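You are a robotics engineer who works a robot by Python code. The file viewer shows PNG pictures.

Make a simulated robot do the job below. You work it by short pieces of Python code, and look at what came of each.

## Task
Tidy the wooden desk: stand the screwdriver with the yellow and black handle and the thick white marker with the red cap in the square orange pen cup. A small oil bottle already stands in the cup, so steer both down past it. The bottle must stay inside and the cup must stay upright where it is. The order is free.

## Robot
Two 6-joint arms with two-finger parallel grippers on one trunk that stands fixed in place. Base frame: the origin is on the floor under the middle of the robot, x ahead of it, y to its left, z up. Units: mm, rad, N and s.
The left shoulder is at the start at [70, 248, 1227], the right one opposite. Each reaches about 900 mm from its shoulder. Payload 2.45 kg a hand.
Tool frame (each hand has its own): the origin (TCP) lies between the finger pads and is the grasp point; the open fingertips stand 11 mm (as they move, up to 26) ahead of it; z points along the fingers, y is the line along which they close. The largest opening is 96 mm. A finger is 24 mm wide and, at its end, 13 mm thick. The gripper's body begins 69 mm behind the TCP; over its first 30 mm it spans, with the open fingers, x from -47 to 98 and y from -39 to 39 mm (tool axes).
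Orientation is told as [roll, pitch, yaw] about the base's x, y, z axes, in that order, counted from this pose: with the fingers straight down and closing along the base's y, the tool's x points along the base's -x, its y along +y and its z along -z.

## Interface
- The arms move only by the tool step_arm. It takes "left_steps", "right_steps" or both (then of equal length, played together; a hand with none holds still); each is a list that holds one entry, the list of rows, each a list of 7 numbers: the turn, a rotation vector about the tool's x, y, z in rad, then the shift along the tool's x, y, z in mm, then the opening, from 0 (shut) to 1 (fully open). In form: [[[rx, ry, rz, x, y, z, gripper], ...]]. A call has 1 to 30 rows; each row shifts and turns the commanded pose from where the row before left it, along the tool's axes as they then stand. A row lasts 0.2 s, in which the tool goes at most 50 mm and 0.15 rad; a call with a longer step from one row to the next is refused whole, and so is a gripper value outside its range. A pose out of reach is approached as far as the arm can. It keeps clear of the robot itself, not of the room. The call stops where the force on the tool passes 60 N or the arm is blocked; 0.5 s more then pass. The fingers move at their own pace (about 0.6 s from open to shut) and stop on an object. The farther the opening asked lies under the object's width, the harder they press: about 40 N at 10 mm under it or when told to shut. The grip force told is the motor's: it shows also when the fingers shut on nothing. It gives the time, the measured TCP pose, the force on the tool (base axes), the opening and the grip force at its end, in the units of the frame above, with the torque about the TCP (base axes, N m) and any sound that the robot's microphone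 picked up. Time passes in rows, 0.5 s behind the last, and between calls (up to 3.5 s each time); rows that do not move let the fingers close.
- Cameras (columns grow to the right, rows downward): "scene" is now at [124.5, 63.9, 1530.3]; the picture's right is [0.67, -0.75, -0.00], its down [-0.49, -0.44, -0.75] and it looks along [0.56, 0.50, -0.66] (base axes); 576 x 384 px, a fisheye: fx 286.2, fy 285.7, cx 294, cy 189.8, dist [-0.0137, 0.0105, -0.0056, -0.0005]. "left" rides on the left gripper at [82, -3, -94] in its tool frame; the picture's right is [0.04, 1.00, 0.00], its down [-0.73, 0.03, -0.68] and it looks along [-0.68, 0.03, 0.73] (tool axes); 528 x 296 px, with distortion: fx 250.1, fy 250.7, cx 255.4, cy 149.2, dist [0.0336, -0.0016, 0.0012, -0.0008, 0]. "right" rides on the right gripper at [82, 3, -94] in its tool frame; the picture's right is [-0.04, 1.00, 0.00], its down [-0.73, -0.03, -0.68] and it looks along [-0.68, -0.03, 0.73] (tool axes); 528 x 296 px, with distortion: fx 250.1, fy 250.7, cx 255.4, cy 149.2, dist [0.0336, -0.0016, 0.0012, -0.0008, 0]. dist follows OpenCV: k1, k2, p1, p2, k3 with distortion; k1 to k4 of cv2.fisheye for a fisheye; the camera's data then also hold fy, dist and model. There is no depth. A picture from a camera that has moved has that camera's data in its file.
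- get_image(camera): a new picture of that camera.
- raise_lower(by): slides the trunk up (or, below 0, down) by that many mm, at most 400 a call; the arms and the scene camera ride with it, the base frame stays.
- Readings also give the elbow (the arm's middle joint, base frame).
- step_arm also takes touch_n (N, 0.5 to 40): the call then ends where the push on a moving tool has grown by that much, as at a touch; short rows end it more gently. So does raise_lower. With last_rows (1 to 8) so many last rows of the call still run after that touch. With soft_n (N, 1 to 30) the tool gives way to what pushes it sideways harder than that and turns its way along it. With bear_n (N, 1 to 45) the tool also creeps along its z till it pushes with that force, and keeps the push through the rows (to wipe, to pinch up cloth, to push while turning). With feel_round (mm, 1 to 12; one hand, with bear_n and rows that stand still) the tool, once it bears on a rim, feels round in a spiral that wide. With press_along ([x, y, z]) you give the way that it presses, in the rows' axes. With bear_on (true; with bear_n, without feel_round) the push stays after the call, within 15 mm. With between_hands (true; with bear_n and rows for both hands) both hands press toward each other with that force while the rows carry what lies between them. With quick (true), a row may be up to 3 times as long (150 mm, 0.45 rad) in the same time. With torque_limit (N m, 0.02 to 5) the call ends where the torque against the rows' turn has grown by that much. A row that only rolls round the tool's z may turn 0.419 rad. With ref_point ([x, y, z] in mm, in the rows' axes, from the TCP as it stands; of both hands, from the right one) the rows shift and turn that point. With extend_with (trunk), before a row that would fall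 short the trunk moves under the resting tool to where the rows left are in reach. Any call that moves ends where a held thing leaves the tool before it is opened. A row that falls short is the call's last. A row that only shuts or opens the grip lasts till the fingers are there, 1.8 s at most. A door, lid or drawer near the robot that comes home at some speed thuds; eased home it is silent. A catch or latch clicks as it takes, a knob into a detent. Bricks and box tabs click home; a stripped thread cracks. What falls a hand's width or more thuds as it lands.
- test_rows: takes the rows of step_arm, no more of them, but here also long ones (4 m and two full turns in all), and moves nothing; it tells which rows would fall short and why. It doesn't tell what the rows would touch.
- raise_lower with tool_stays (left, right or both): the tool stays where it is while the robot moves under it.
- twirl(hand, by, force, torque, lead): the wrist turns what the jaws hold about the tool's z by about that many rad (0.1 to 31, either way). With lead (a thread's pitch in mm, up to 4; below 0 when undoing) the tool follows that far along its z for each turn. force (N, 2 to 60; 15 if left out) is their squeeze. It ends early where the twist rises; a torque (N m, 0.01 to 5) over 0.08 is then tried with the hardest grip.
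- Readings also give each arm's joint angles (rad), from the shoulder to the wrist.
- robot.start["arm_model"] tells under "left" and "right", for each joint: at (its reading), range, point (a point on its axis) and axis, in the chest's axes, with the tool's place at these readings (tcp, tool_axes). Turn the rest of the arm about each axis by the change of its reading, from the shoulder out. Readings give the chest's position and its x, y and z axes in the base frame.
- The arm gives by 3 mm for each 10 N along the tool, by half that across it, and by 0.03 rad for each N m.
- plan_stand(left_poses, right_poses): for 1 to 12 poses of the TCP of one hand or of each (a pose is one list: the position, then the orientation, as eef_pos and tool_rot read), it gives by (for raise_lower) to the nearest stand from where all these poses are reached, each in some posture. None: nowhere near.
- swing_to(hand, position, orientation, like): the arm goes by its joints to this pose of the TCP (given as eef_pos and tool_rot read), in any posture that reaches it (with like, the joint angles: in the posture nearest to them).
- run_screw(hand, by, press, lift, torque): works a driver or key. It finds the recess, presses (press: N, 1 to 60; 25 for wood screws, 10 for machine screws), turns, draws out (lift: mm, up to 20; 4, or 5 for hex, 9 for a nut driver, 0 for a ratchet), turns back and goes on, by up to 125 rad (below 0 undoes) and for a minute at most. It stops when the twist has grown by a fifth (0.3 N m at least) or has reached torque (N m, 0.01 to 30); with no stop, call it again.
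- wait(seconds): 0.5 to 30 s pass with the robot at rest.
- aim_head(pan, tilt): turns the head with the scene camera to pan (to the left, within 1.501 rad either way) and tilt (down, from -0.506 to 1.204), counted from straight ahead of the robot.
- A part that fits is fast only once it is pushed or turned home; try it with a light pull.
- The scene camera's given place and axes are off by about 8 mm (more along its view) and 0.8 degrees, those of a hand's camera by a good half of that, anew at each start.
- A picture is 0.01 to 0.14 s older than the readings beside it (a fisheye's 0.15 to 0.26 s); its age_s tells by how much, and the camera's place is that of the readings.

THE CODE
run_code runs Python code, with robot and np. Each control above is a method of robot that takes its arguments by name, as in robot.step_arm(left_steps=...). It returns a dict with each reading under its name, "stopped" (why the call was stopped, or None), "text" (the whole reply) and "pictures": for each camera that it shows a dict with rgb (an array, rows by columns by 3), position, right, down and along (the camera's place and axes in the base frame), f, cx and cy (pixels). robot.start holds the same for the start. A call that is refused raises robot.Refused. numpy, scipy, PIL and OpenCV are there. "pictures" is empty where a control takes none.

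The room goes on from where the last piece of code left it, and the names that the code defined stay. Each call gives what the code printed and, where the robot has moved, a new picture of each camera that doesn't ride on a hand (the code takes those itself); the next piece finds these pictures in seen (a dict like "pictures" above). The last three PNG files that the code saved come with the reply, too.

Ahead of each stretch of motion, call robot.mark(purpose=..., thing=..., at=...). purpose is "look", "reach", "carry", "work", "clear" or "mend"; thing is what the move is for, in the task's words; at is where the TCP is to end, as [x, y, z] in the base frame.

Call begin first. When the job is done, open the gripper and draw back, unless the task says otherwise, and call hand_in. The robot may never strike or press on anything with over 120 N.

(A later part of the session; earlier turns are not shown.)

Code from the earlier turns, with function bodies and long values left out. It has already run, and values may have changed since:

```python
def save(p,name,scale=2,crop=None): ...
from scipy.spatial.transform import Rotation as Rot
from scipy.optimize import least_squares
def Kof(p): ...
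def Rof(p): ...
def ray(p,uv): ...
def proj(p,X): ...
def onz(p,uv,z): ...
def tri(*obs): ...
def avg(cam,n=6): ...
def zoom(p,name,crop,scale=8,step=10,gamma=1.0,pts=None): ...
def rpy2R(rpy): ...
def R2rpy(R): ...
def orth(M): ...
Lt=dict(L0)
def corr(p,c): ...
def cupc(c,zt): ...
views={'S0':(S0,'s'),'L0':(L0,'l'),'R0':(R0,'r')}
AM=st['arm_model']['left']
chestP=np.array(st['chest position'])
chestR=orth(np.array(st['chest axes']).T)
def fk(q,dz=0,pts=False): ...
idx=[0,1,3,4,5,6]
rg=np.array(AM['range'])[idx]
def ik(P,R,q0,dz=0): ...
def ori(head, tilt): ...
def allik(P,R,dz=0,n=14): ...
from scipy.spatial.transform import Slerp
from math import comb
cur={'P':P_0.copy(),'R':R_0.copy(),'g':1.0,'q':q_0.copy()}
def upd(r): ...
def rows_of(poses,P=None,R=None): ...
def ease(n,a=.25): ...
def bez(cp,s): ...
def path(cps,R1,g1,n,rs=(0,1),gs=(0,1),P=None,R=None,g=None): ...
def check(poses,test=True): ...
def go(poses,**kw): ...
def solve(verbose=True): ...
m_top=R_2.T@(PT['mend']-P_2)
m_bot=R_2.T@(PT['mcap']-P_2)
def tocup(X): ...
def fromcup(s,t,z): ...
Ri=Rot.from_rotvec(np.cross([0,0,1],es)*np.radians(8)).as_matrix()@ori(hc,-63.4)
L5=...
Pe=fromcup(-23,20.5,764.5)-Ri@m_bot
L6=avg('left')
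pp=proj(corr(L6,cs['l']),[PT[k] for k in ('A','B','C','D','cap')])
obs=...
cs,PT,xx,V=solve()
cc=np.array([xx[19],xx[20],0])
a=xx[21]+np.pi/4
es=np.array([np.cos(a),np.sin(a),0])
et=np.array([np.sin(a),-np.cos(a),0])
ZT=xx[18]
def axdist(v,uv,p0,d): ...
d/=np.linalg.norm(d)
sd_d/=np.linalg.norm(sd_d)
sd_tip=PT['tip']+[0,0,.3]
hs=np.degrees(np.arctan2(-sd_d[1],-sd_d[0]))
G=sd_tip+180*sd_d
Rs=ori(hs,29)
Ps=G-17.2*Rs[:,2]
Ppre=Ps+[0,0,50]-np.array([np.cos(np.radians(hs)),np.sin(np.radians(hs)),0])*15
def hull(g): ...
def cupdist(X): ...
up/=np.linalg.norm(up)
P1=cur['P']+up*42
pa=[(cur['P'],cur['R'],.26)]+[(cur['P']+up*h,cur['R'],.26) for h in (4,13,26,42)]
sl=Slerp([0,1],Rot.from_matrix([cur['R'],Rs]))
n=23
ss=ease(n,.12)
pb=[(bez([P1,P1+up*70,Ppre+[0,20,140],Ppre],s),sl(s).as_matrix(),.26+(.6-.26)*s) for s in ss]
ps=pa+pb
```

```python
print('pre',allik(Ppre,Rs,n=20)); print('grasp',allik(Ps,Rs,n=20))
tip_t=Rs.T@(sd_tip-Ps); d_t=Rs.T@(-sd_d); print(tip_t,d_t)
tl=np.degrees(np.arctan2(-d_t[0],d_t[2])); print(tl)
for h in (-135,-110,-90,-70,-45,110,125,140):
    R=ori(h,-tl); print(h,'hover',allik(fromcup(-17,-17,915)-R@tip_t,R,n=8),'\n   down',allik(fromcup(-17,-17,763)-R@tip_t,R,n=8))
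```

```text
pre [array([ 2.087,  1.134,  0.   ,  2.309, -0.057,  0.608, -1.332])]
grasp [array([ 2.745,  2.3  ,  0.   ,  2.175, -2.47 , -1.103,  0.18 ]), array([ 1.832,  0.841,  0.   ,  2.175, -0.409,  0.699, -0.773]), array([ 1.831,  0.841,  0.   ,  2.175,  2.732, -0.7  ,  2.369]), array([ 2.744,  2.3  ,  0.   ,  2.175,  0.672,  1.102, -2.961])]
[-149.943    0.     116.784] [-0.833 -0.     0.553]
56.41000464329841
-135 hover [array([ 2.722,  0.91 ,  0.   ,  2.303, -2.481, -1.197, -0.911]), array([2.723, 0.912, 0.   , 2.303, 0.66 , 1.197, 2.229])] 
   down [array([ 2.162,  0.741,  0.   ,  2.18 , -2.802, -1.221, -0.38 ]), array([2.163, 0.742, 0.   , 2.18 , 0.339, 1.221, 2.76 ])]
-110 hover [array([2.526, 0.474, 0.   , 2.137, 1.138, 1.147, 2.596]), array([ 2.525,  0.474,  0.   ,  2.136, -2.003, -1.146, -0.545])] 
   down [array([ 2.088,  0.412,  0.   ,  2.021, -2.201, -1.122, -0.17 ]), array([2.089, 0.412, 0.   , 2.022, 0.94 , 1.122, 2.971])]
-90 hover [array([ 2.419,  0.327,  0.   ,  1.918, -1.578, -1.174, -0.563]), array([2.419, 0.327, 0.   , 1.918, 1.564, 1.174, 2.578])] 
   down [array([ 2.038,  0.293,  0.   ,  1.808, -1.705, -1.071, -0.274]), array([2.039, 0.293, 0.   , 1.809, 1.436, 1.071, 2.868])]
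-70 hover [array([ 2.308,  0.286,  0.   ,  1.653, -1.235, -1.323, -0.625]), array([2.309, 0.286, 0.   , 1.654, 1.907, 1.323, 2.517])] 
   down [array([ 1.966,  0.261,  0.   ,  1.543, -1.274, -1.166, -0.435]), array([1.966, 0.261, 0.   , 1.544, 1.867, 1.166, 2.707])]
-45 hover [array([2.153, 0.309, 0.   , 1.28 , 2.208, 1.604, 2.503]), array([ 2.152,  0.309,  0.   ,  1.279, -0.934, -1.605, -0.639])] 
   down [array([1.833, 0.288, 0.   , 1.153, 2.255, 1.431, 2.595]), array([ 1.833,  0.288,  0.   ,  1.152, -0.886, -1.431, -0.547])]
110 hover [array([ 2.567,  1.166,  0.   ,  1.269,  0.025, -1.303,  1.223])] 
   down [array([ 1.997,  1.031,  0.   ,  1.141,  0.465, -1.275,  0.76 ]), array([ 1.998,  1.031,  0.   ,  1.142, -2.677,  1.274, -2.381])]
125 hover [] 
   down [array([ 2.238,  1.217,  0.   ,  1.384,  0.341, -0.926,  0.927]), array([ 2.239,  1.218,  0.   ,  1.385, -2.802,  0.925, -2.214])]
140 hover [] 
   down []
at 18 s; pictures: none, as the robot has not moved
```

```python
qa,_=ik(P1,cur['R'],cur['q']); qa2,_=ik(P1+up*45,cur['R'],qa)
Ppre=Ps+[0,0,55]-np.array([np.cos(np.radians(hs)),np.sin(np.radians(hs)),0])*5
qb,_=ik(Ppre,Rs,np.array([2.087,1.134,0,2.309,-0.057,0.608,-1.332])); print(qa,qb)
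n=21; ss=ease(n,.14)
pb=[]
for s in ss:
    q=bez([qa,qa+(qb-qa)*.22+(qa2-qa),qa+(qb-qa)*.67+np.array([.1,0,0,0,0,0,0]),qb],s); p,R=fk(q); pb.append((p,R,.26+(.6-.26)*s))
ps=pa+pb; check(ps); print([int(cupdist(p+hull(g)@R.T)) for p,R,g in ps]); print([int((p+hull(g)@R.T)[:,2].min()) for p,R,g in ps])
```

```text
[ 2.002  1.085  0.     1.341  0.843 -1.003  0.803] [ 2.094  1.087  0.     2.304 -0.057  0.6   -1.283]
max rot 0.1847752447691756 max step 16.00000000000007
[529. 526. 891.] [ 1.82  1.01  0.    1.28  1.02 -1.09  0.68] 0.0 0.26
[529. 527. 895.] [ 1.84  1.01  0.    1.29  1.   -1.08  0.69] 0.0 0.26
[530. 528. 904.] [ 1.88  1.03  0.    1.3   0.97 -1.06  0.71] 0.0 0.26
[531. 529. 916.] [ 1.93  1.06  0.    1.32  0.91 -1.04  0.75] 0.0 0.26
[533. 530. 932.] [ 2.    1.08  0.    1.34  0.84 -1.    0.8 ] 0.0 0.26
[531. 529. 931.] [ 2.01  1.09  0.    1.35  0.83 -0.99  0.79] 0.0 0.26
[527. 525. 927.] [ 2.03  1.09  0.    1.38  0.79 -0.94  0.76] 0.0 0.28
[522. 518. 920.] [ 2.06  1.1   0.    1.42  0.73 -0.88  0.7 ] 0.0 0.29
[515. 511. 912.] [ 2.08  1.11  0.    1.46  0.67 -0.8   0.63] 0.0 0.31
[508. 503. 903.] [ 2.1   1.12  0.    1.51  0.62 -0.72  0.54] 0.0 0.33
[501. 495. 894.] [ 2.12  1.12  0.    1.56  0.56 -0.64  0.44] 0.0 0.35
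[493. 487. 885.] [ 2.13  1.12  0.    1.61  0.51 -0.55  0.34] 0.0 0.37
[485. 479. 876.] [ 2.14  1.12  0.    1.66  0.46 -0.46  0.22] 0.0 0.38
[477. 472. 868.] [ 2.15  1.12  0.    1.72  0.42 -0.37  0.1 ] 0.0 0.4
[468. 464. 860.] [ 2.16  1.12  0.    1.77  0.37 -0.28 -0.02] 0.0 0.42
[459. 456. 853.] [ 2.16  1.11  0.    1.83  0.33 -0.19 -0.15] 0.0 0.44
[450. 449. 847.] [ 2.16  1.11  0.    1.88  0.28 -0.1  -0.29] 0.0 0.46
[440. 441. 843.] [ 2.15  1.11  0.    1.94  0.24 -0.01 -0.42] 0.0 0.48
[431. 434. 839.] [ 2.15  1.1   0.    1.99  0.2   0.08 -0.56] 0.0 0.49
[422. 426. 837.] [ 2.14  1.1   0.    2.05  0.16  0.18 -0.69] 0.0 0.51
[413. 419. 836.] [ 2.13  1.09  0.    2.1   0.11  0.27 -0.82] 0.0 0.53
[405. 411. 837.] [ 2.12  1.09  0.    2.16  0.07  0.36 -0.95] 0.0 0.55
[397. 403. 839.] [ 2.11  1.09  0.    2.21  0.02  0.45 -1.08] 0.0 0.57
[390. 395. 842.] [ 2.1   1.09  0.    2.26 -0.02  0.53 -1.19] 0.0 0.58
[386. 391. 845.] [ 2.1   1.09  0.    2.29 -0.05  0.58 -1.26] 0.0 0.6
[385. 388. 846.] [ 2.09  1.09  0.    2.3  -0.06  0.6  -1.28] 0.0 0.6
left hand would fall short: row 19, 21, 22, 23, 24, 25, 26 (row 19: the arm can't take that pose from this posture; short by 12.0 mm and 0.157 rad; another posture of the arm reaches the last pose; with extend_with the robot looks for a place from which the rows are in reach)
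[0, 0, 0, 0, 7, 5, 2, 0, 0, 0, 0, 0, 0, 4, 19, 22, 32, 49, 59, 64, 72, 83, 98, 111, 115, 117]
[865, 869, 877, 890, 906, 905, 901, 896, 885, 873, 861, 849, 838, 827, 818, 811, 806, 802, 797, 796, 796, 799, 803, 810, 815, 817]
at 18 s; pictures: scene
```

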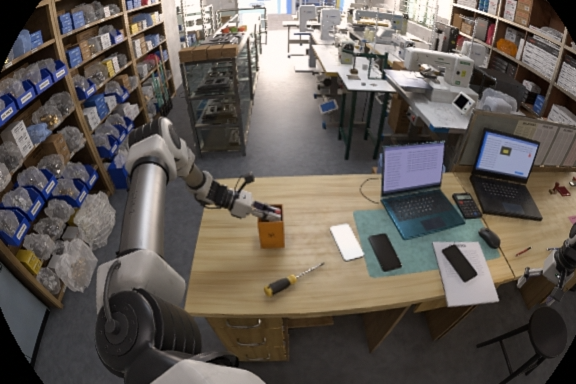

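```python
import copy
rg_true=rg.copy(); rg=rg_true.copy(); rg[3]=[-4,4]; rg[5]=[-4,4]
for dz in (0,50,100):
  for tilt in (29,34):
    for roll in (-10,0,10):
        R=Rot.from_rotvec(-sd_d*np.radians(roll)).as_matrix()@ori(hs,tilt); P=G-17.2*R[:,2]
        q,e=ik(P,R,np.array([1.83,.84,0,2.175,2.73,-.7,2.37]),dz); q2,e2=ik(P+[0,0,45],R,q,dz)
        print(dz,tilt,roll,q[idx].round(2),q2[idx].round(2),round(e+e2,1))
rg=rg_true
```

```text
0 29 -10 [ 1.87  0.94  2.1   2.48 -0.48  2.61] [ 2.1   1.14  2.2   2.98 -0.35  2.  ] 0.0
0 29 0 [ 1.83  0.84  2.18  2.73 -0.7   2.37] [ 2.03  1.01  2.28  2.98 -0.61  2.02] 0.0
0 29 10 [ 1.77  0.71  2.23  2.88 -0.94  2.28] [ 1.94  0.84  2.34  2.99 -0.88  2.06] 0.0
0 34 -10 [ 1.83  0.97  2.1   2.37 -0.59  2.67] [ 2.08  1.19  2.21  2.77 -0.41  2.14] 0.0
0 34 0 [ 1.79  0.87  2.18  2.61 -0.79  2.43] [ 2.    1.06  2.28  2.82 -0.67  2.09] 0.0
0 34 10 [ 1.73  0.75  2.23  2.76 -1.02  2.31] [ 1.91  0.9   2.34  2.86 -0.94  2.09] 0.0
50 29 -10 [ 1.67  0.78  1.97  2.32 -0.63  2.89] [ 1.85  0.92  2.09  2.45 -0.5   2.65] 0.0
50 29 0 [ 1.65  0.7   2.05  2.61 -0.79  2.61] [ 1.81  0.82  2.16  2.72 -0.71  2.4 ] 0.0
50 29 10 [ 1.6   0.59  2.1   2.82 -0.98  2.46] [ 1.75  0.7   2.22  2.87 -0.94  2.3 ] 0.0
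50 34 -10 [ 1.62  0.79  1.97  2.27 -0.76  2.9 ] [ 1.81  0.95  2.09  2.35 -0.61  2.7 ] 0.0
50 34 0 [ 1.6   0.72  2.04  2.53 -0.9   2.64] [ 1.77  0.85  2.16  2.59 -0.8   2.45] 0.0
50 34 10 [ 1.56  0.61  2.09  2.73 -1.08  2.49] [ 1.71  0.73  2.22  2.76 -1.03  2.33] 0.0
100 29 -10 [ 1.49  0.65  1.83  2.27 -0.74  3.06] [ 1.65  0.77  1.96  2.31 -0.64  2.91] 0.0
100 29 0 [ 1.48  0.58  1.9   2.57 -0.85  2.77] [ 1.63  0.68  2.03  2.61 -0.8   2.63] 0.0
100 29 10 [ 1.45  0.49  1.95  2.8  -1.    2.59] [ 1.59  0.58  2.09  2.82 -0.99  2.47] 0.0
100 34 -10 [ 1.45  0.66  1.83  2.25 -0.86  3.05] [ 1.6   0.78  1.96  2.26 -0.77  2.92] 0.0
100 34 0 [ 1.44  0.6   1.9   2.51 -0.96  2.8 ] [ 1.58  0.7   2.03  2.52 -0.91  2.66] 0.0
100 34 10 [ 1.41  0.51  1.94  2.73 -1.1   2.62] [ 1.54  0.6   2.08  2.73 -1.08  2.5 ] 0.0
at 18 s; pictures: none, as the robot has not moved
```

```python
Rs=ori(hs+180,-43); Ps=G-18.5*Rs[:,2]; print(Ps,(Ps+Rs@[-12,0,25.5])[2]-ZT)
fw=np.array([np.cos(np.radians(hs)),np.sin(np.radians(hs)),0])
Ppre=Ps+[0,0,48]
pb=path([P1+[-5,-10,50],Ppre+[50,10,130],Ppre],Rs,.6,16,P=P1,g=.26,gs=(.2,1))
ps=pa+pb; check(ps); print([int(cupdist(p+hull(g)@R.T)) for p,R,g in ps])
q=cur['q']
for p,R,g in ps: q,e=ik(p,R,q)
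qg,e=ik(Ps,Rs,q); print('grasp',qg,e)
tip_t=Rs.T@(sd_tip-Ps); d_t=Rs.T@(-sd_d); tl=np.degrees(np.arctan2(d_t[0],d_t[2])); print(tip_t,d_t,tl)
for h in (-150,-120,-90,-70,-45,45,90,120):
    R=ori(h,tl); print(h,'hover',[o[idx].round(2) for o in allik(fromcup(-17,-17,915)-R@tip_t,R,n=8)],'\n   down',[o[idx].round(2) for o in allik(fromcup(-17,-17,763)-R@tip_t,R,n=8)])
```

```text
[385.458 388.239 789.376] 2.859667993143148
max rot 0.04794229750434486 max step 26.98323890340735
[529. 526. 891.] [ 1.82  1.01  0.    1.28  1.02 -1.09  0.68] 0.0 0.26
[529. 527. 895.] [ 1.84  1.01  0.    1.29  1.   -1.08  0.69] 0.0 0.26
[530. 528. 904.] [ 1.88  1.03  0.    1.3   0.97 -1.06  0.71] 0.0 0.26
[531. 529. 916.] [ 1.93  1.06  0.    1.32  0.91 -1.04  0.75] 0.0 0.26
[533. 530. 932.] [ 2.    1.08  0.    1.34  0.84 -1.    0.8 ] 0.0 0.26
[532. 530. 935.] [ 2.03  1.1   0.    1.36  0.82 -0.98  0.81] 0.0 0.26
[531. 528. 940.] [ 2.08  1.13  0.    1.4   0.78 -0.91  0.84] 0.0 0.26
[528. 524. 946.] [ 2.17  1.18  0.    1.47  0.69 -0.81  0.9 ] 0.0 0.26
[522. 515. 953.] [ 2.31  1.26  0.    1.56  0.52 -0.66  1.01] 0.0 0.26
[513. 503. 957.] [ 2.48  1.4   0.    1.67  0.14 -0.49  1.31] 0.0 0.29
[502. 490. 959.] [ 2.67  1.57  0.    1.75 -0.49 -0.44  1.86] 6.8 0.32
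[490. 475. 957.] [ 2.66  1.57  0.    1.82 -0.67 -0.38  2.06] 17.2 0.35
[476. 459. 952.] [ 2.65  1.57  0.    1.9  -0.99 -0.3   2.39] 25.2 0.39
[461. 444. 944.] [ 2.62  1.57  0.    2.01 -1.55 -0.25  2.96] 29.6 0.42
[446. 429. 932.] [ 2.58  1.58  0.    2.03 -1.6  -0.23  3.  ] 33.5 0.46
[431. 415. 917.] [ 2.52  1.6   0.    2.05 -1.63 -0.2   3.  ] 39.7 0.49
[416. 404. 897.] [ 2.48  1.65  0.    2.06 -1.68 -0.19  3.  ] 46.4 0.52
[403. 395. 875.] [ 2.5   1.77  0.    2.07 -1.78 -0.26  3.  ] 51.9 0.55
[394. 391. 857.] [ 2.52  1.9   0.    2.06 -1.89 -0.34  3.  ] 54.6 0.58
[388. 389. 844.] [ 2.54  1.97  0.    2.06 -1.96 -0.39  3.  ] 55.4 0.59
[385. 388. 837.] [ 2.54  2.    0.    2.06 -1.99 -0.41  3.  ] 55.5 0.6
left hand would fall short: row 11, 12, 13, 14, 15, 16, 17, 18 (row 11: the arm can't take that pose from this posture; short by 14.0 mm and 0.035 rad; another posture of the arm reaches the last pose; with extend_with the robot looks for a place from which the rows are in reach)
[0, 0, 0, 0, 7, 9, 14, 20, 26, 30, 31, 29, 31, 42, 56, 70, 87, 100, 109, 114, 115]
grasp [ 2.594  2.228  0.     2.019 -2.208 -0.531  3.002] 36.70345676094322
[121.398   0.    151.401] [0.674 0.    0.738] 42.410004643298414
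-150 hover [] 
   down []
-120 hover [array([ 2.09,  0.73,  0.77, -0.  , -1.88, -2.64])] 
   down [array([ 1.73,  0.7 ,  0.66,  0.16, -1.73, -2.79])]
-90 hover [array([ 2.39,  0.93,  1.11, -0.03, -1.5 , -2.15])] 
   down [array([ 1.98,  0.89,  1.04,  0.2 , -1.35, -2.43])]
-70 hover [array([ 2.67,  1.12,  1.36, -0.24, -1.21, -1.73])] 
   down [array([ 2.2 ,  1.05,  1.3 ,  0.12, -1.02, -2.15])]
-45 hover [] 
   down [array([ 2.58,  1.38,  1.6 , -0.49, -0.62, -1.4 ]), array([2.58, 1.38, 1.6 , 2.64, 0.62, 1.74])]
45 hover [array([ 2.82,  0.91,  2.19,  1.04,  1.  , -1.22]), array([ 2.82,  0.91,  2.18, -2.1 , -1.  ,  1.92])] 
   down [array([ 2.32,  0.83,  2.13, -2.56, -0.92,  2.46]), array([ 2.32,  0.83,  2.13,  0.58,  0.92, -0.68])]
90 hover [array([ 2.52,  0.43,  1.88,  1.71,  1.06, -0.78]), array([ 2.52,  0.43,  1.88, -1.43, -1.06,  2.36])] 
   down [array([ 2.15,  0.41,  1.82, -1.64, -0.9 ,  2.69]), array([ 2.15,  0.41,  1.83,  1.5 ,  0.9 , -0.45])]
120 hover [array([ 2.36,  0.37,  1.55,  2.12,  1.3 , -0.72]), array([ 2.36,  0.37,  1.55, -1.02, -1.3 ,  2.42])] 
   down [array([ 2.04,  0.36,  1.49,  2.08,  1.08, -0.55])]
at 18 s; pictures: scene
```

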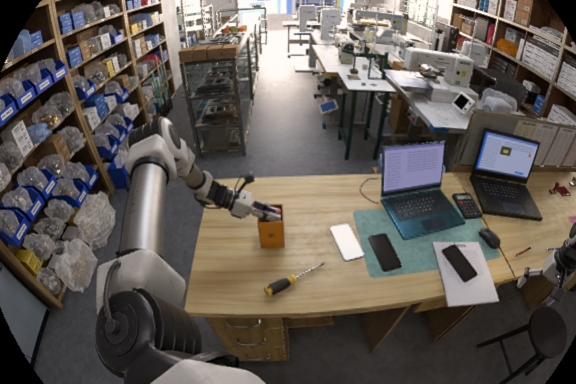

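```python
AX=[np.array(AM['axis'][i])/np.linalg.norm(AM['axis'][i]) for i in idx]; PTS=[np.array(AM['point'][i]) for i in idx]; TA=orth(np.array(AM['tool_axes']).T)
fk_off=cur['P']-fk(cur['q'])[0]; print(fk_off)
def fkv(Q,dz=0):
    n=len(Q);Rm=np.tile(np.eye(3),(n,1,1));t=np.zeros((n,3))
    for i in range(6):
        Ri=Rot.from_rotvec(np.outer(Q[:,i]-AM['at'][idx[i]],AX[i])).as_matrix(); t=np.einsum('nij,nj->ni',Rm,PTS[i]-Ri@PTS[i])+t; Rm=Rm@Ri
    return chestP+[0,0,dz]+(Rm@np.array(AM['tcp'])+t)@chestR.T, chestR@Rm@TA
def sdf_cup(X,top=900):
    c=np.stack([np.abs((X-cc)@es)-39.5,np.abs((X-cc)@et)-39.5,X[...,2]-top],-1); return np.linalg.norm(np.maximum(c,0),axis=-1)+np.minimum(c.max(-1),0)
def hull2(g):
    w=48*g; H=[[x,y,z] for x in(-13,13) for z,e in ((26,13),(0,15),(-25,20),(-50,15)) for y in(-w-e,w+e)]
    H+=[[x,y,z] for x in(-47,0,47) for y in(-42,0,42) for z in (-69,-120)]+[[100,y,z] for y in(-25,25) for z in(-69,-115)]+[[x,y,-190] for x in(-45,45) for y in(-55,55)]
    return np.array(H,float)
def plan(qa,qb,H,va,vb,dz=0,K=6,clear=25,N=40,zmin=None):
    qa=qa[idx];qb=qb[idx]; s=np.linspace(0,1,N); B=np.array([comb(K+1,i)*s**i*(1-s)**(K+1-i) for i in range(K+2)]).T
    def cps(x): return np.vstack([qa,x.reshape(K,6),qb])
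    P,R=fkv(np.array([qa,qb]),dz); X=P[:,None]+np.einsum('nij,hj->nhi',R,H); c0=sdf_cup(X).min(1); z0=X[...,2].min(1)
    need=np.minimum(clear,np.minimum(c0[0]+s*150,c0[1]+(1-s)*150)); zn=np.minimum(zmin or 830,np.minimum(z0[0]+s*250,z0[1]+(1-s)*250))
    def f(x):
        Q=B@cps(x); P,R=fkv(Q,dz); dP=np.diff(P,axis=0); dR=Rot.from_matrix(R[1:]@R[:-1].transpose(0,2,1)).as_rotvec(); dQ=np.diff(Q,axis=0)
        X=P[:,None]+np.einsum('nij,hj->nhi',R,H); pos=lambda a:np.maximum(a,0).ravel()
        return np.r_[dP.ravel(),120*dR.ravel(),60*dQ.ravel(),5*np.diff(dP,axis=0).ravel(),500*np.diff(dR,axis=0).ravel(),3*pos(need[:,None]-sdf_cup(X)),3*pos(zn[:,None]-X[...,2]),
          400*pos(Q[:,1]-1.27),400*pos(Q[:,4]+.42),400*pos(Q-rg[:,1]+.1),400*pos(rg[:,0]+.1-Q),4*(dP[0]-va),4*(dP[-1]-vb),400*dR[0],400*dR[-1]]
    x0=np.linspace(qa,qb,K+2)[1:-1].ravel(); so=least_squares(f,x0); print('cost',so.cost); return cps(so.x)
def sample(cp,n,g0,g1,P0,R0_,P1_,R1_,dz=0,a=.15):
    ss=ease(n,a); Q=np.array([bez(cp,s) for s in ss]); P,R=fkv(Q,dz)
    return [(P[i],R[i],g0+(g1-g0)*float(np.clip((ss[i]-.1)/.8,0,1))) for i in range(n)]
qb,e=ik(Ppre,Rs,np.array([2,1.1,0,2.2,2.6,-.8,-.9])); qg,e2=ik(Ps,Rs,qb); print(qb,e,qg,e2)
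cp=plan(qa,qb,hull2(.5),up*8,np.array([0,0,-7.]))
pb=sample(cp,20,.26,.6,P1,cur['R'],Ppre,Rs)
ps=pa+pb; check(ps); print([int(sdf_cup(p+hull2(g)@R.T).min()) for p,R,g in ps]); print([int((p+hull2(g)@R.T)[:,2].min()) for p,R,g in ps]); print(np.array([R2rpy(R) for p,R,g in pb]).round(2).T)
```

```text
[ 3.243  3.983 -4.843]
[ 1.941  1.145  0.     2.278  2.543 -0.773 -0.936] 1.162861345437596e-13 [ 1.697  0.9    0.     2.158  2.409 -0.975 -0.622] 2.765452217423429e-13
cost 2037.1855104696408
max rot 0.09499937274844973 max step 17.104912250358094
[529. 526. 891.] [ 1.82  1.01  0.    1.28  1.02 -1.09  0.68] 0.0 0.26
[529. 527. 895.] [ 1.84  1.01  0.    1.29  1.   -1.08  0.69] 0.0 0.26
[530. 528. 904.] [ 1.88  1.03  0.    1.3   0.97 -1.06  0.71] 0.0 0.26
[531. 529. 916.] [ 1.93  1.06  0.    1.32  0.91 -1.04  0.75] 0.0 0.26
[533. 530. 932.] [ 2.    1.08  0.    1.34  0.84 -1.    0.8 ] 0.0 0.26
[532. 530. 935.] [ 2.02  1.09  0.    1.35  0.84 -1.    0.8 ] 0.0 0.26
[532. 527. 941.] [ 2.04  1.11  0.    1.38  0.84 -0.98  0.78] 0.0 0.26
[529. 520. 947.] [ 2.08  1.15  0.    1.43  0.87 -0.96  0.71] 0.0 0.26
[523. 510. 949.] [ 2.1   1.18  0.    1.5   0.93 -0.94  0.6 ] 0.0 0.28
[516. 498. 950.] [ 2.1   1.21  0.    1.57  1.01 -0.93  0.48] 0.0 0.31
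[508. 485. 949.] [ 2.1   1.24  0.    1.64  1.1  -0.93  0.35] 0.0 0.33
[500. 472. 947.] [ 2.09  1.26  0.    1.71  1.19 -0.93  0.21] 0.0 0.36
[492. 459. 943.] [ 2.07  1.27  0.    1.78  1.29 -0.94  0.08] 0.0 0.38
[483. 446. 937.] [ 2.05  1.27  0.    1.85  1.39 -0.94 -0.05] 0.0 0.41
[474. 435. 929.] [ 2.02  1.27  0.    1.91  1.5  -0.94 -0.18] 0.0 0.43
[464. 425. 920.] [ 2.    1.27  0.    1.98  1.62 -0.93 -0.3 ] 0.0 0.45
[454. 416. 910.] [ 1.99  1.27  0.    2.05  1.74 -0.92 -0.42] 0.0 0.48
[443. 408. 899.] [ 1.98  1.27  0.    2.11  1.87 -0.9  -0.53] 0.0 0.5
[431. 402. 890.] [ 1.98  1.27  0.    2.17  2.01 -0.87 -0.64] 0.0 0.53
[420. 397. 880.] [ 1.98  1.27  0.    2.22  2.15 -0.84 -0.75] 0.0 0.55
[409. 392. 870.] [ 1.99  1.26  0.    2.26  2.29 -0.81 -0.85] 0.0 0.58
[398. 389. 860.] [ 1.99  1.24  0.    2.28  2.43 -0.78 -0.93] 0.0 0.6
[390. 388. 849.] [ 1.98  1.2   0.    2.29  2.51 -0.77 -0.96] 0.0 0.6
[386. 388. 841.] [ 1.95  1.16  0.    2.28  2.54 -0.77 -0.95] 0.0 0.6
[385. 388. 837.] [ 1.94  1.14  0.    2.28  2.54 -0.77 -0.94] 0.0 0.6
every row is in reach
[-22, -21, -20, -10, 5, 9, 15, 22, 26, 29, 30, 27, 25, 26, 32, 42, 54, 64, 75, 85, 95, 104, 110, 113, 114]
[864, 868, 877, 889, 905, 909, 915, 922, 924, 921, 917, 913, 907, 900, 894, 887, 882, 877, 866, 855, 844, 832, 821, 813, 809]
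[[ 0.3   0.29  0.26  0.22  0.16  0.08 -0.01 -0.09 -0.14 -0.13 -0.1  -0.06 -0.04 -0.02 -0.01 -0.01 -0.   -0.   -0.    0.  ]
 [ 1.1   1.12  1.17  1.24  1.3   1.35  1.39  1.41  1.41  1.39  1.35  1.3   1.23  1.15  1.07  0.97  0.88  0.8   0.76  0.75]
 [ 2.64  2.64  2.63  2.62  2.59  2.54  2.49  2.44  2.45  2.5   2.59  2.67  2.73  2.79  2.82  2.85  2.86  2.87  2.86  2.86]]
at 18 s; pictures: scene
```

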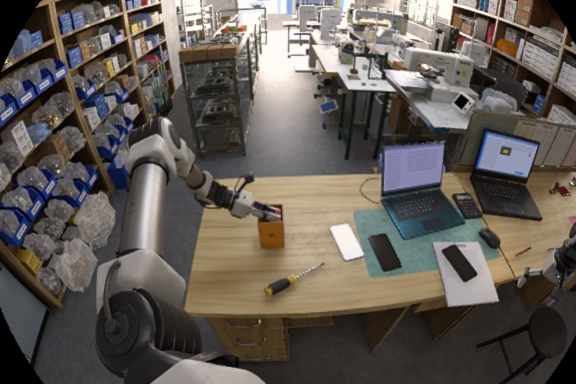

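```python
Hs=np.vstack([hull2(.32),[tip_t-d_t*k for k in (0,30,60,90,120)]])
for h in (-70,-85):
    Rh=ori(h,tl); Ph=fromcup(-18,-17,915)-Rh@tip_t
    qh,e=ik(Ph,Rh,np.array([2.5,1,0,1.2,-.1,-1.3,-1.9])); print(qh,e)
    cp2=plan(qg,qh,Hs,np.array([0,0,9.]),np.array([0,0,0.]))
    pc=sample(cp2,30,0,0,0,0,0,0); rr=np.array(rows_of(pc,Ps,Rs)); print(np.linalg.norm(rr[:,:3],axis=1).sum(),np.linalg.norm(rr[:,:3],axis=1).max())
    print(np.array([p+R@tip_t for p,R,g in pc]).round()[::3].T)
robot.mark(purpose='clear',thing='thick white marker with the red cap',at=[float(v) for v in P1])
r=go(pa)
L7=avg('left');S7=avg('scene');pp=proj(corr(L7,cs['l']),[PT[k] for k in ('A','B','C','D','cap')])
zoom(L7,'l.png',(130,50,350,250),5,gamma=.55,pts=pp); zoom(S7,'s.png',(215,160,310,260),8,gamma=.8)
```

```text
[ 2.675  1.124  0.     1.361 -0.246 -1.205 -1.723] 1.2772228539757837e-11
cost 6350.457409650519
3.9068787538281953 0.1694722724046283
[[570. 573. 564. 531. 486. 446. 425. 431. 464. 500.]
 [335. 324. 298. 271. 257. 269. 311. 379. 460. 519.]
 [765. 811. 892. 951. 975. 969. 948. 927. 918. 916.]]
[ 2.454  0.973  0.     1.176 -0.063 -1.425 -2.056] 1.0943894437387763e-12
cost 6597.5666337078865
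4.0472177870833885 0.17668345191601784
[[570. 572. 562. 529. 483. 442. 420. 427. 462. 500.]
 [335. 325. 300. 274. 259. 270. 313. 383. 463. 519.]
 [765. 812. 894. 954. 979. 973. 950. 928. 919. 916.]]
stopped None | t 19.7 P [531.2 529.5 932.8] rpy [0.304, 1.086, 2.641] F [-0.5, 0.0, 0.3] T [-0.02, 0.01, -0.01] w 24.4 0.0 q [ 2.042  1.108  0.     1.375  0.805 -0.97   0.813] chest [5.3, 2.3, 1226.6]
at 20 s; pictures: scene, l.png, s.png
```

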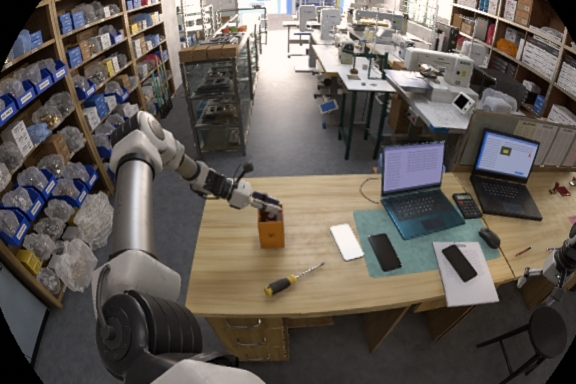

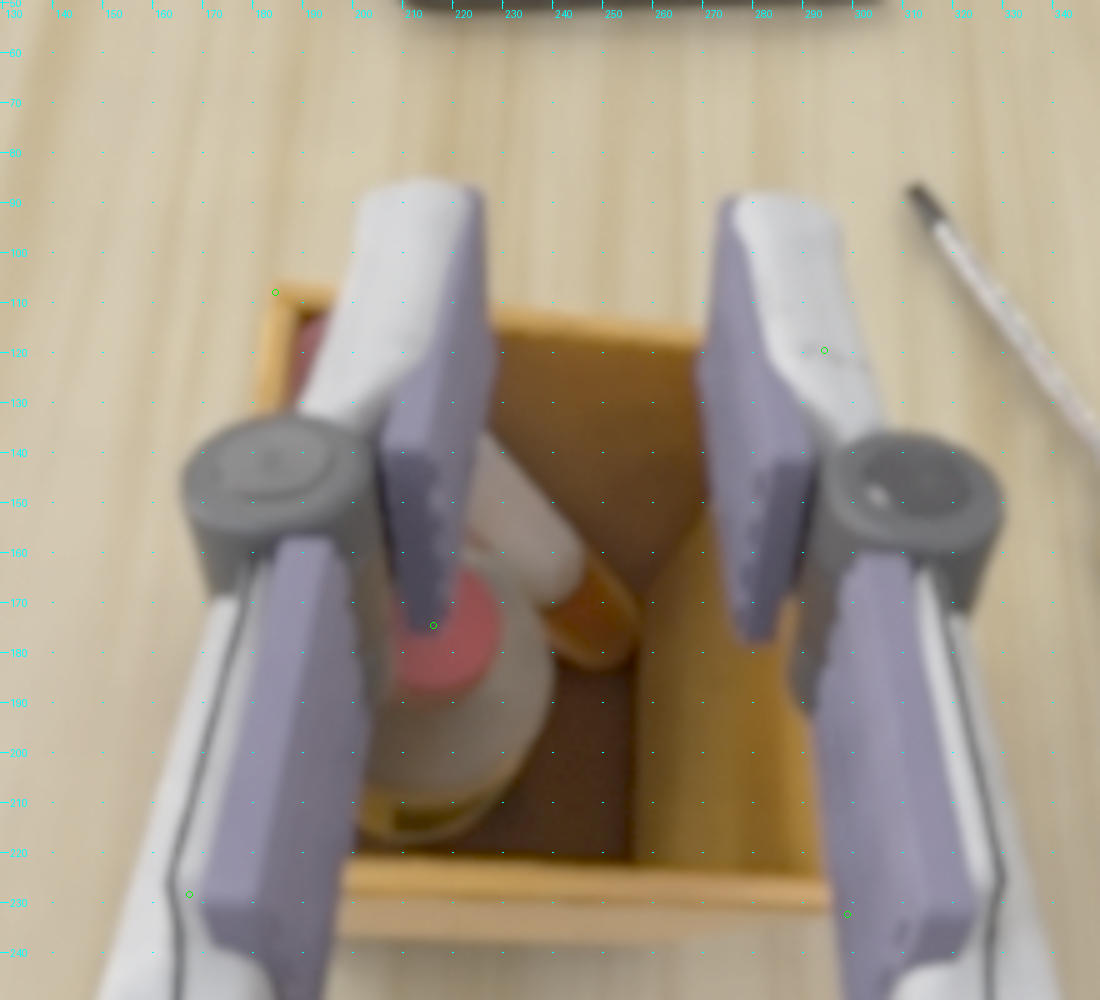

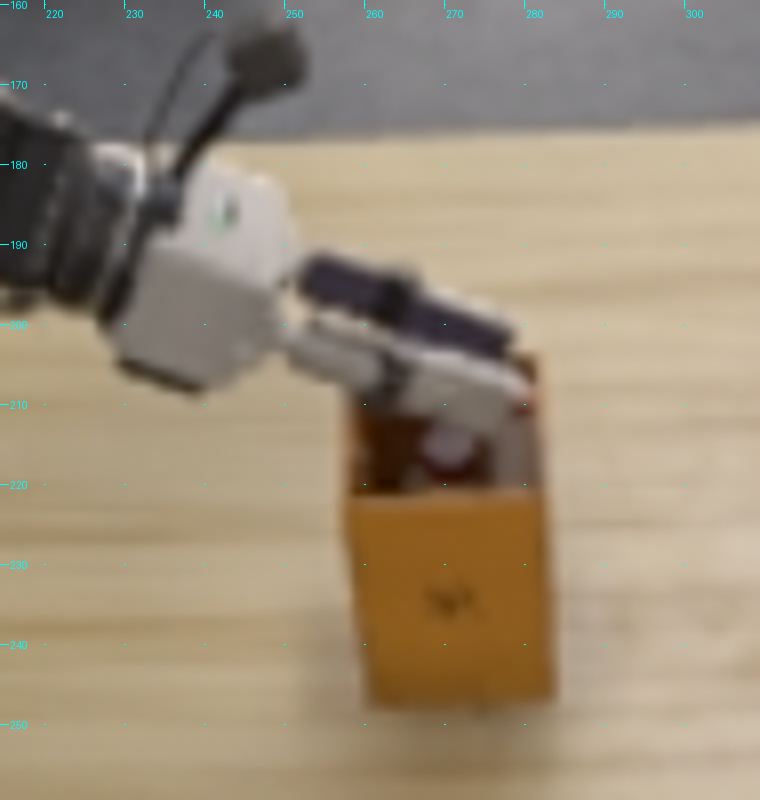

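```python
robot.mark(purpose='reach',thing='screwdriver with the yellow and black handle',at=[float(v) for v in Ps])
pb=sample(cp,18,.26,.6,P1,cur['R'],Ppre,Rs)
r=go(pb)
L8=avg('left');S8=avg('scene');P_8,R_8=cur['P'].copy(),cur['R'].copy()
pp=proj(corr(L8,cs['l']),[sd_tip+k*sd_d for k in (0,110,134,180,216)]+[PT['hole']]); print(pp)
zoom(L8,'l.png',(130,0,370,260),4,gamma=.7,pts=pp); zoom(S8,'s.png',(215,180,340,310),7,gamma=.8)
```

```text
stopped None | t 23.8 P [385.2 388.8 837.4] rpy [-0.003, 0.749, 2.857] F [0.1, 0.3, 1.1] T [-0.04, 0.0, 0.03] w 56.4 0.0 q [ 1.95   1.166  0.     2.293  2.555 -0.773 -0.974] chest [4.9, 1.9, 1227.4]
[[ 254.61  -104.679]
 [ 251.921   33.37 ]
 [ 251.291   64.313]
 [ 250.023  125.005]
 [ 248.961  174.205]
 [ 247.216  154.388]]
at 24 s; pictures: scene, l.png, s.png
```

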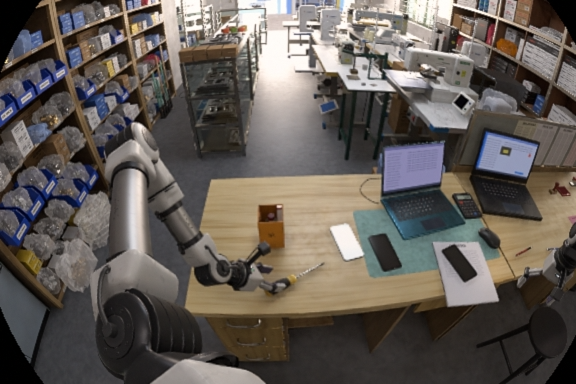

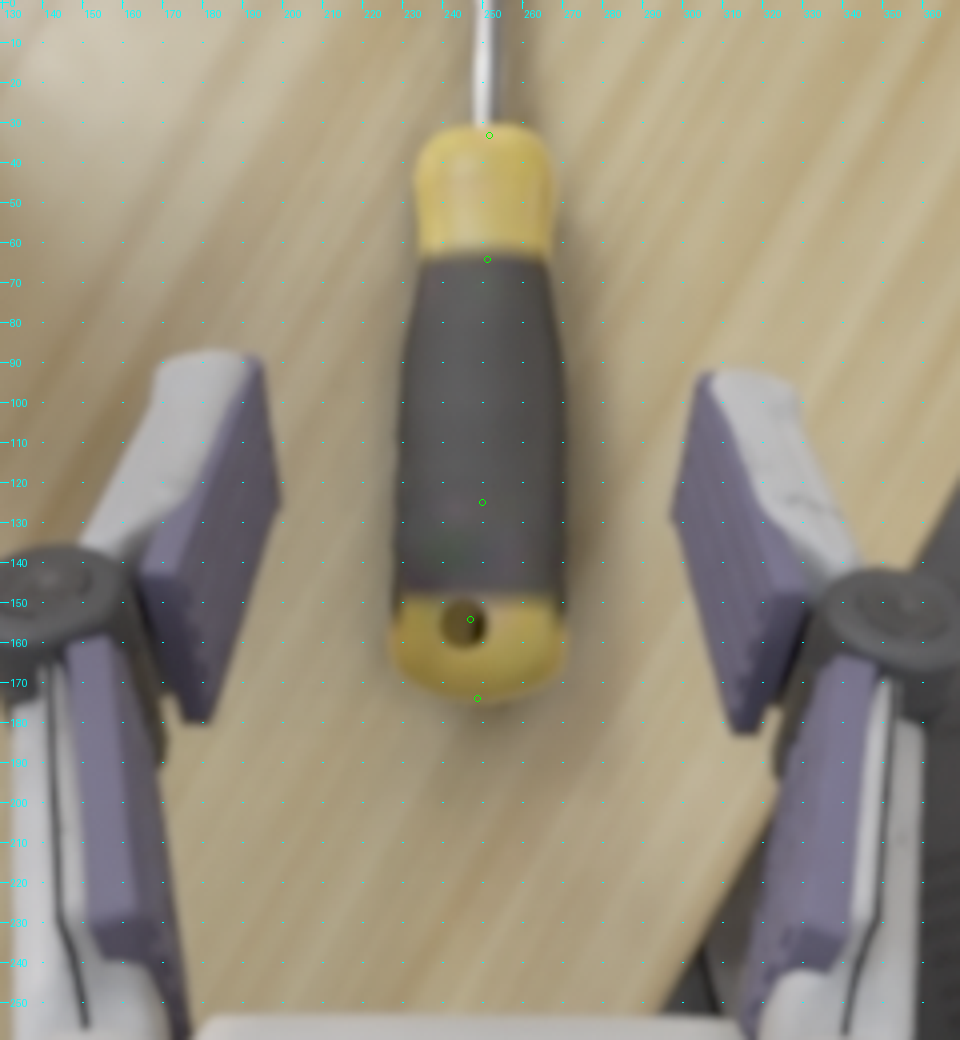

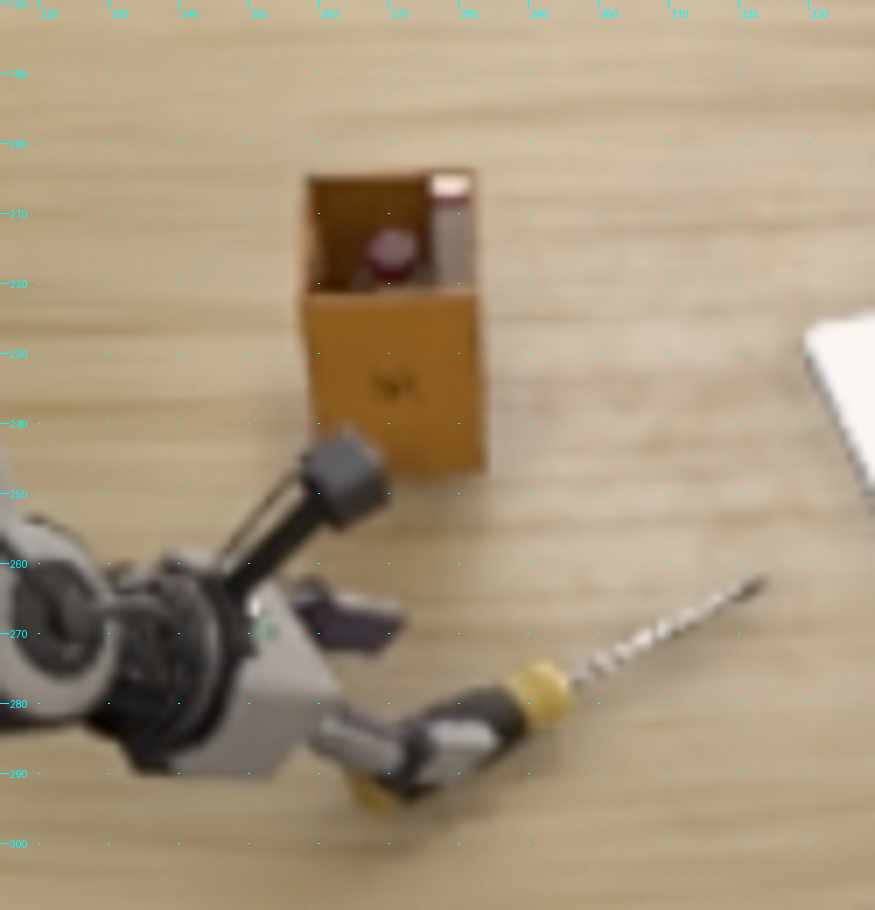

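```python
ps=path([Ps+[0,0.4,0.3]],Rs,.46,6); ps.append((ps[-1][0],Rs,.46)); ps.append((ps[-1][0],Rs,0.))
r=go(ps)
L9=avg('left');S9=avg('scene');P_9,R_9=cur['P'].copy(),cur['R'].copy()
KP=np.array([sd_tip+k*sd_d for k in (0,110,134,180,216)]+[PT['hole']])
pp=proj(corr(L9,cs['l']),KP); print(pp)
zoom(L9,'l.png',(130,0,370,260),4,gamma=.7,pts=pp); zoom(S9,'s.png',(215,180,340,310),7,gamma=.8,pts=proj(corr(S9,cs['s']),KP))
```

```text
stopped None | t 26.8 P [386.3 389.8 790.5] rpy [-0.004, 0.757, 2.863] F [2.1, -0.3, 3.8] T [-0.02, -0.12, -0.01] w 33.4 40.1 q [ 1.7    0.909  0.     2.173  2.414 -0.993 -0.642] chest [5.0, 1.7, 1227.5]
[[ 258.26  -187.128]
 [ 253.197   -5.848]
 [ 252.011   35.052]
 [ 249.606  115.867]
 [ 247.564  182.339]
 [ 245.248  155.329]]
at 27 s; pictures: scene, l.png, s.png
```

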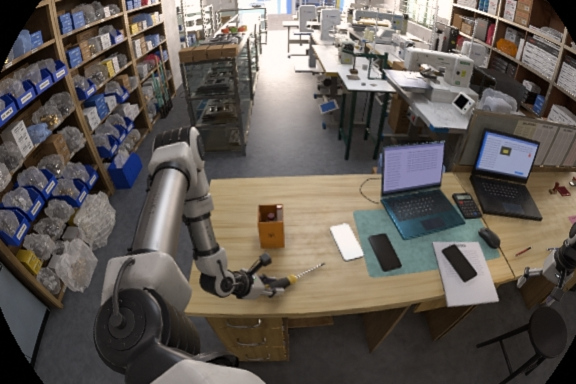

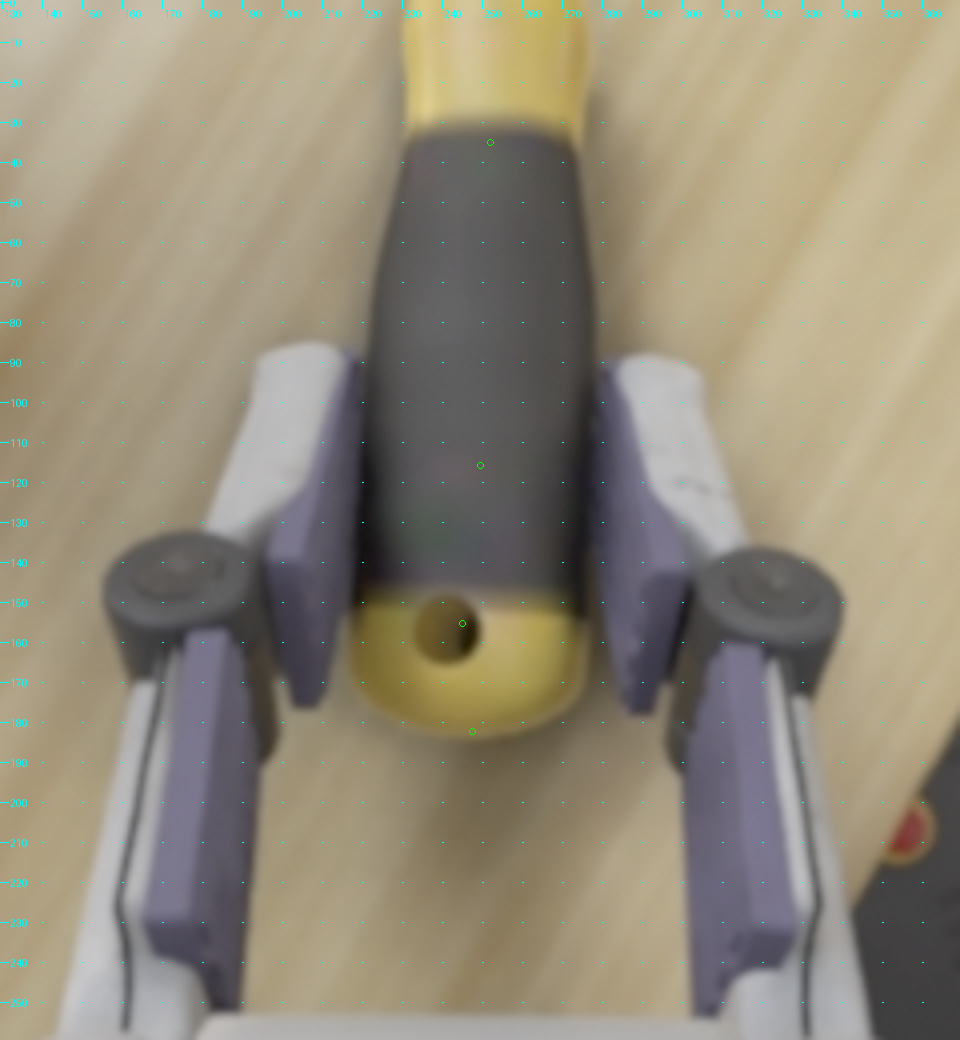

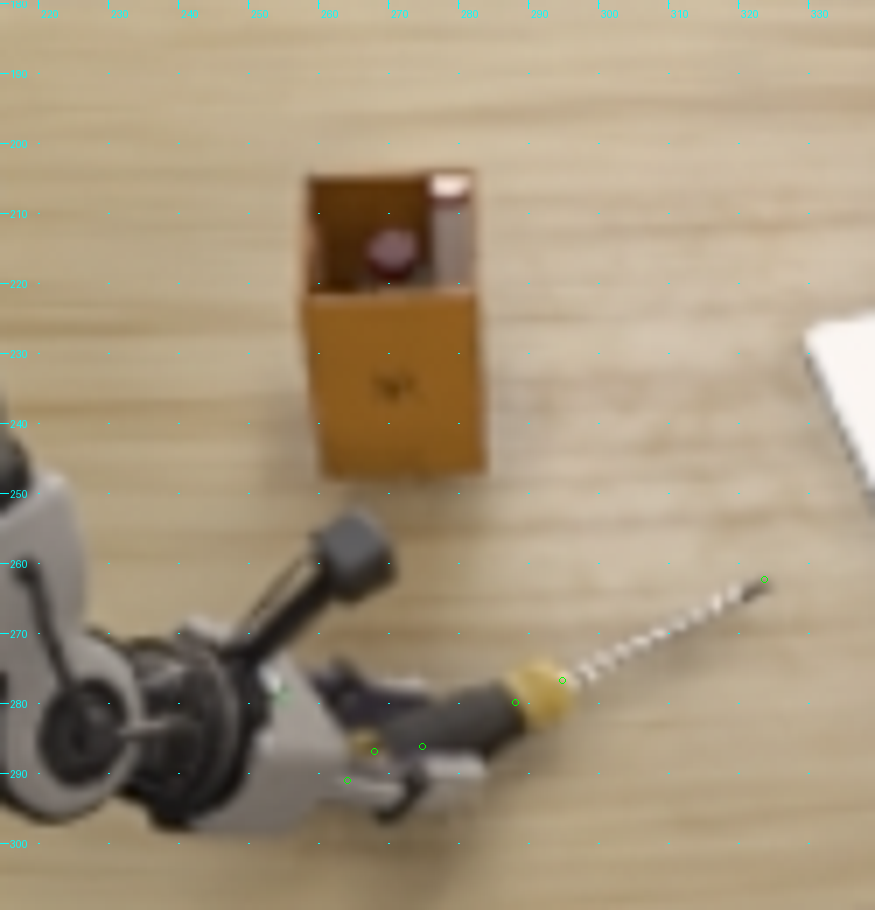

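```python
tip_t=R_9.T@(sd_tip-P_9); d_t=R_9.T@(-sd_d); print(tip_t,d_t, R_9.T@(onz(corr(S9,cs['s']),(324.3,262.9),sd_tip[2])-P_9))
tip_t[1]=1.5; g_t=tip_t-180*d_t; g_t[1]=0; d_t=(tip_t-g_t)/np.linalg.norm(tip_t-g_t)
tl=np.degrees(np.arctan2(d_t[0],d_t[2]))
Hs=np.vstack([hull2(.35),[tip_t-d_t*k for k in (0,30,60,90,120)]])
Rh=ori(-70,tl); Ph=fromcup(-19,-16,912)-Rh@tip_t
qh,e=ik(Ph,Rh,np.array([2.5,1,0,1.2,-.1,-1.3,-1.9])); qg,e2=ik(cur['P'],cur['R'],cur['q']); print(qh,e,e2)
cp2=plan(qg,qh,Hs,np.array([0,0,9.]),np.array([0,0,0.]))
sf=np.linspace(0,1,400); P,R=fkv(np.array([bez(cp2,s) for s in sf]))
dl=np.hypot(Rot.from_matrix(R[1:]@R[:-1].transpose(0,2,1)).magnitude()/.147,np.linalg.norm(np.diff(P,axis=0),axis=1)/(25+90*np.minimum(1,sf[1:]*5))); L=np.r_[0,np.cumsum(dl)]; print(L[-1])
ss=np.interp(ease(30,.06)*L[-1],L,sf); P,R=fkv(np.array([bez(cp2,s) for s in ss])); pc=[(P[i],R[i],0.) for i in range(30)]
check(pc); print([int(sdf_cup(p+Hs@R.T,888).min()) for p,R,g in pc]); print([int((p+Hs@R.T)[:,2].min()) for p,R,g in pc])
```

```text
[119.361   2.035 152.736] [0.67  0.001 0.743] [119.444   4.838 152.804]
[ 2.682  1.132  0.     1.374 -0.265 -1.196 -1.713] 2.433424378951469e-13 2.9798381074149226e-13
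cost 6256.0477647917805
26.957542945639936
max rot 0.13865094719597235 max step 15.823461242692655
[387. 391. 798.] [ 1.72  0.94  0.    2.17  2.38 -0.97 -0.67] 0.0 0.0
[391. 394. 813.] [ 1.75  1.01  0.    2.17  2.3  -0.98 -0.75] 0.0 0.0
[396. 398. 827.] [ 1.77  1.07  0.    2.16  2.19 -0.99 -0.83] 0.0 0.0
[401. 402. 839.] [ 1.78  1.12  0.    2.14  2.07 -1.01 -0.88] 0.0 0.0
[406. 407. 850.] [ 1.79  1.16  0.    2.11  1.96 -1.03 -0.93] 0.0 0.0
[411. 411. 862.] [ 1.8   1.19  0.    2.07  1.84 -1.05 -0.97] 0.0 0.0
[416. 416. 873.] [ 1.81  1.21  0.    2.03  1.73 -1.07 -1.  ] 0.0 0.0
[421. 421. 884.] [ 1.82  1.23  0.    1.99  1.63 -1.08 -1.03] 0.0 0.0
[426. 425. 894.] [ 1.84  1.25  0.    1.94  1.52 -1.1  -1.05] 0.0 0.0
[431. 430. 905.] [ 1.86  1.26  0.    1.89  1.42 -1.12 -1.07] 0.0 0.0
[436. 435. 917.] [ 1.89  1.26  0.    1.84  1.32 -1.14 -1.09] 0.0 0.0
[440. 440. 928.] [ 1.92  1.27  0.    1.79  1.22 -1.16 -1.1 ] 0.0 0.0
[445. 445. 939.] [ 1.95  1.27  0.    1.74  1.12 -1.18 -1.12] 0.0 0.0
[449. 450. 951.] [ 1.99  1.27  0.    1.69  1.03 -1.2  -1.14] 0.0 0.0
[453. 455. 962.] [ 2.02  1.27  0.    1.64  0.94 -1.22 -1.16] 0.0 0.0
[457. 461. 974.] [ 2.07  1.27  0.    1.59  0.84 -1.25 -1.18] 0.0 0.0
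[461. 467. 986.] [ 2.11  1.26  0.    1.54  0.75 -1.27 -1.21] 0.0 0.0
[464. 473. 998.] [ 2.15  1.26  0.    1.5   0.67 -1.29 -1.23] 0.0 0.0
[ 467.  479. 1011.] [ 2.2   1.25  0.    1.46  0.58 -1.3  -1.26] 0.0 0.0
[ 471.  485. 1023.] [ 2.25  1.24  0.    1.42  0.49 -1.32 -1.29] 0.0 0.0
[ 474.  491. 1035.] [ 2.3   1.22  0.    1.39  0.41 -1.33 -1.33] 0.0 0.0
[ 477.  497. 1047.] [ 2.35  1.21  0.    1.37  0.33 -1.34 -1.37] 0.0 0.0
[ 480.  503. 1059.] [ 2.39  1.19  0.    1.35  0.25 -1.35 -1.41] 0.0 0.0
[ 483.  508. 1070.] [ 2.44  1.18  0.    1.33  0.17 -1.35 -1.46] 0.0 0.0
[ 486.  514. 1080.] [ 2.49  1.16  0.    1.32  0.09 -1.34 -1.51] 0.0 0.0
[ 490.  520. 1090.] [ 2.53  1.14  0.    1.32  0.02 -1.33 -1.56] 0.0 0.0
[ 493.  526. 1097.] [ 2.57  1.13  0.    1.32 -0.06 -1.3  -1.61] 0.0 0.0
[ 497.  532. 1103.] [ 2.62  1.12  0.    1.34 -0.14 -1.27 -1.67] 0.0 0.0
[ 500.  538. 1106.] [ 2.66  1.13  0.    1.36 -0.22 -1.22 -1.71] 0.0 0.0
[ 501.  540. 1105.] [ 2.68  1.13  0.    1.37 -0.26 -1.2  -1.71] 0.0 0.0
every row is in reach
[121, 117, 111, 105, 97, 89, 83, 77, 73, 74, 74, 68, 63, 50, 46, 54, 71, 82, 92, 103, 114, 123, 130, 118, 100, 78, 53, 30, 24, 23]
[769, 784, 796, 807, 818, 828, 833, 838, 845, 852, 862, 870, 880, 892, 908, 926, 937, 951, 947, 940, 934, 928, 923, 919, 916, 914, 913, 913, 912, 911]
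at 27 s; pictures: scene
```

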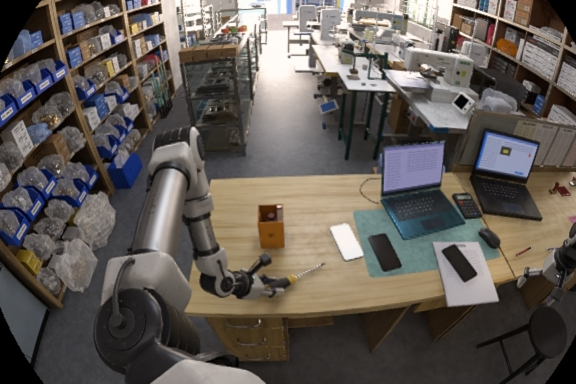

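```python
robot.mark(purpose='carry',thing='screwdriver with the yellow and black handle',at=[494,542,956])
r=go(pc)
L10=avg('left');S10=avg('scene');P_10,R_10=cur['P'].copy(),cur['R'].copy()
KT=np.array([tip_t-d_t*k for k in (0,110,134,180,216)])
pp=proj(corr(S10,cs['s']),np.vstack([P_10+KT@R_10.T,[PT[k] for k in 'ABCD']])); print(pp,tocup(P_10+R_10@tip_t))
zoom(L10,'l.png',(130,0,370,260),4,gamma=.7,pts=proj(corr(Lt,cs['l']),KT)); zoom(S10,'s.png',(215,130,310,255),9,gamma=.8,pts=pp)
```

```text
stopped None | t 33.8 P [ 503.5  539.  1103.7] rpy [-0.009, -0.737, -1.217] F [0.6, 0.9, -0.5] T [0.02, -0.03, 0.02] w 33.4 39.8 q [ 2.705  1.141  0.     1.398 -0.281 -1.189 -1.691] chest [5.1, 2.0, 1227.4]
[[265.044 212.188]
 [262.183 184.273]
 [261.518 177.477]
 [260.207 163.69 ]
 [259.152 152.179]
 [257.118 222.399]
 [283.077 221.47 ]
 [282.328 203.392]
 [257.942 204.293]] [-19.4 -13.8 910.4]
at 34 s; pictures: scene, l.png, s.png
```

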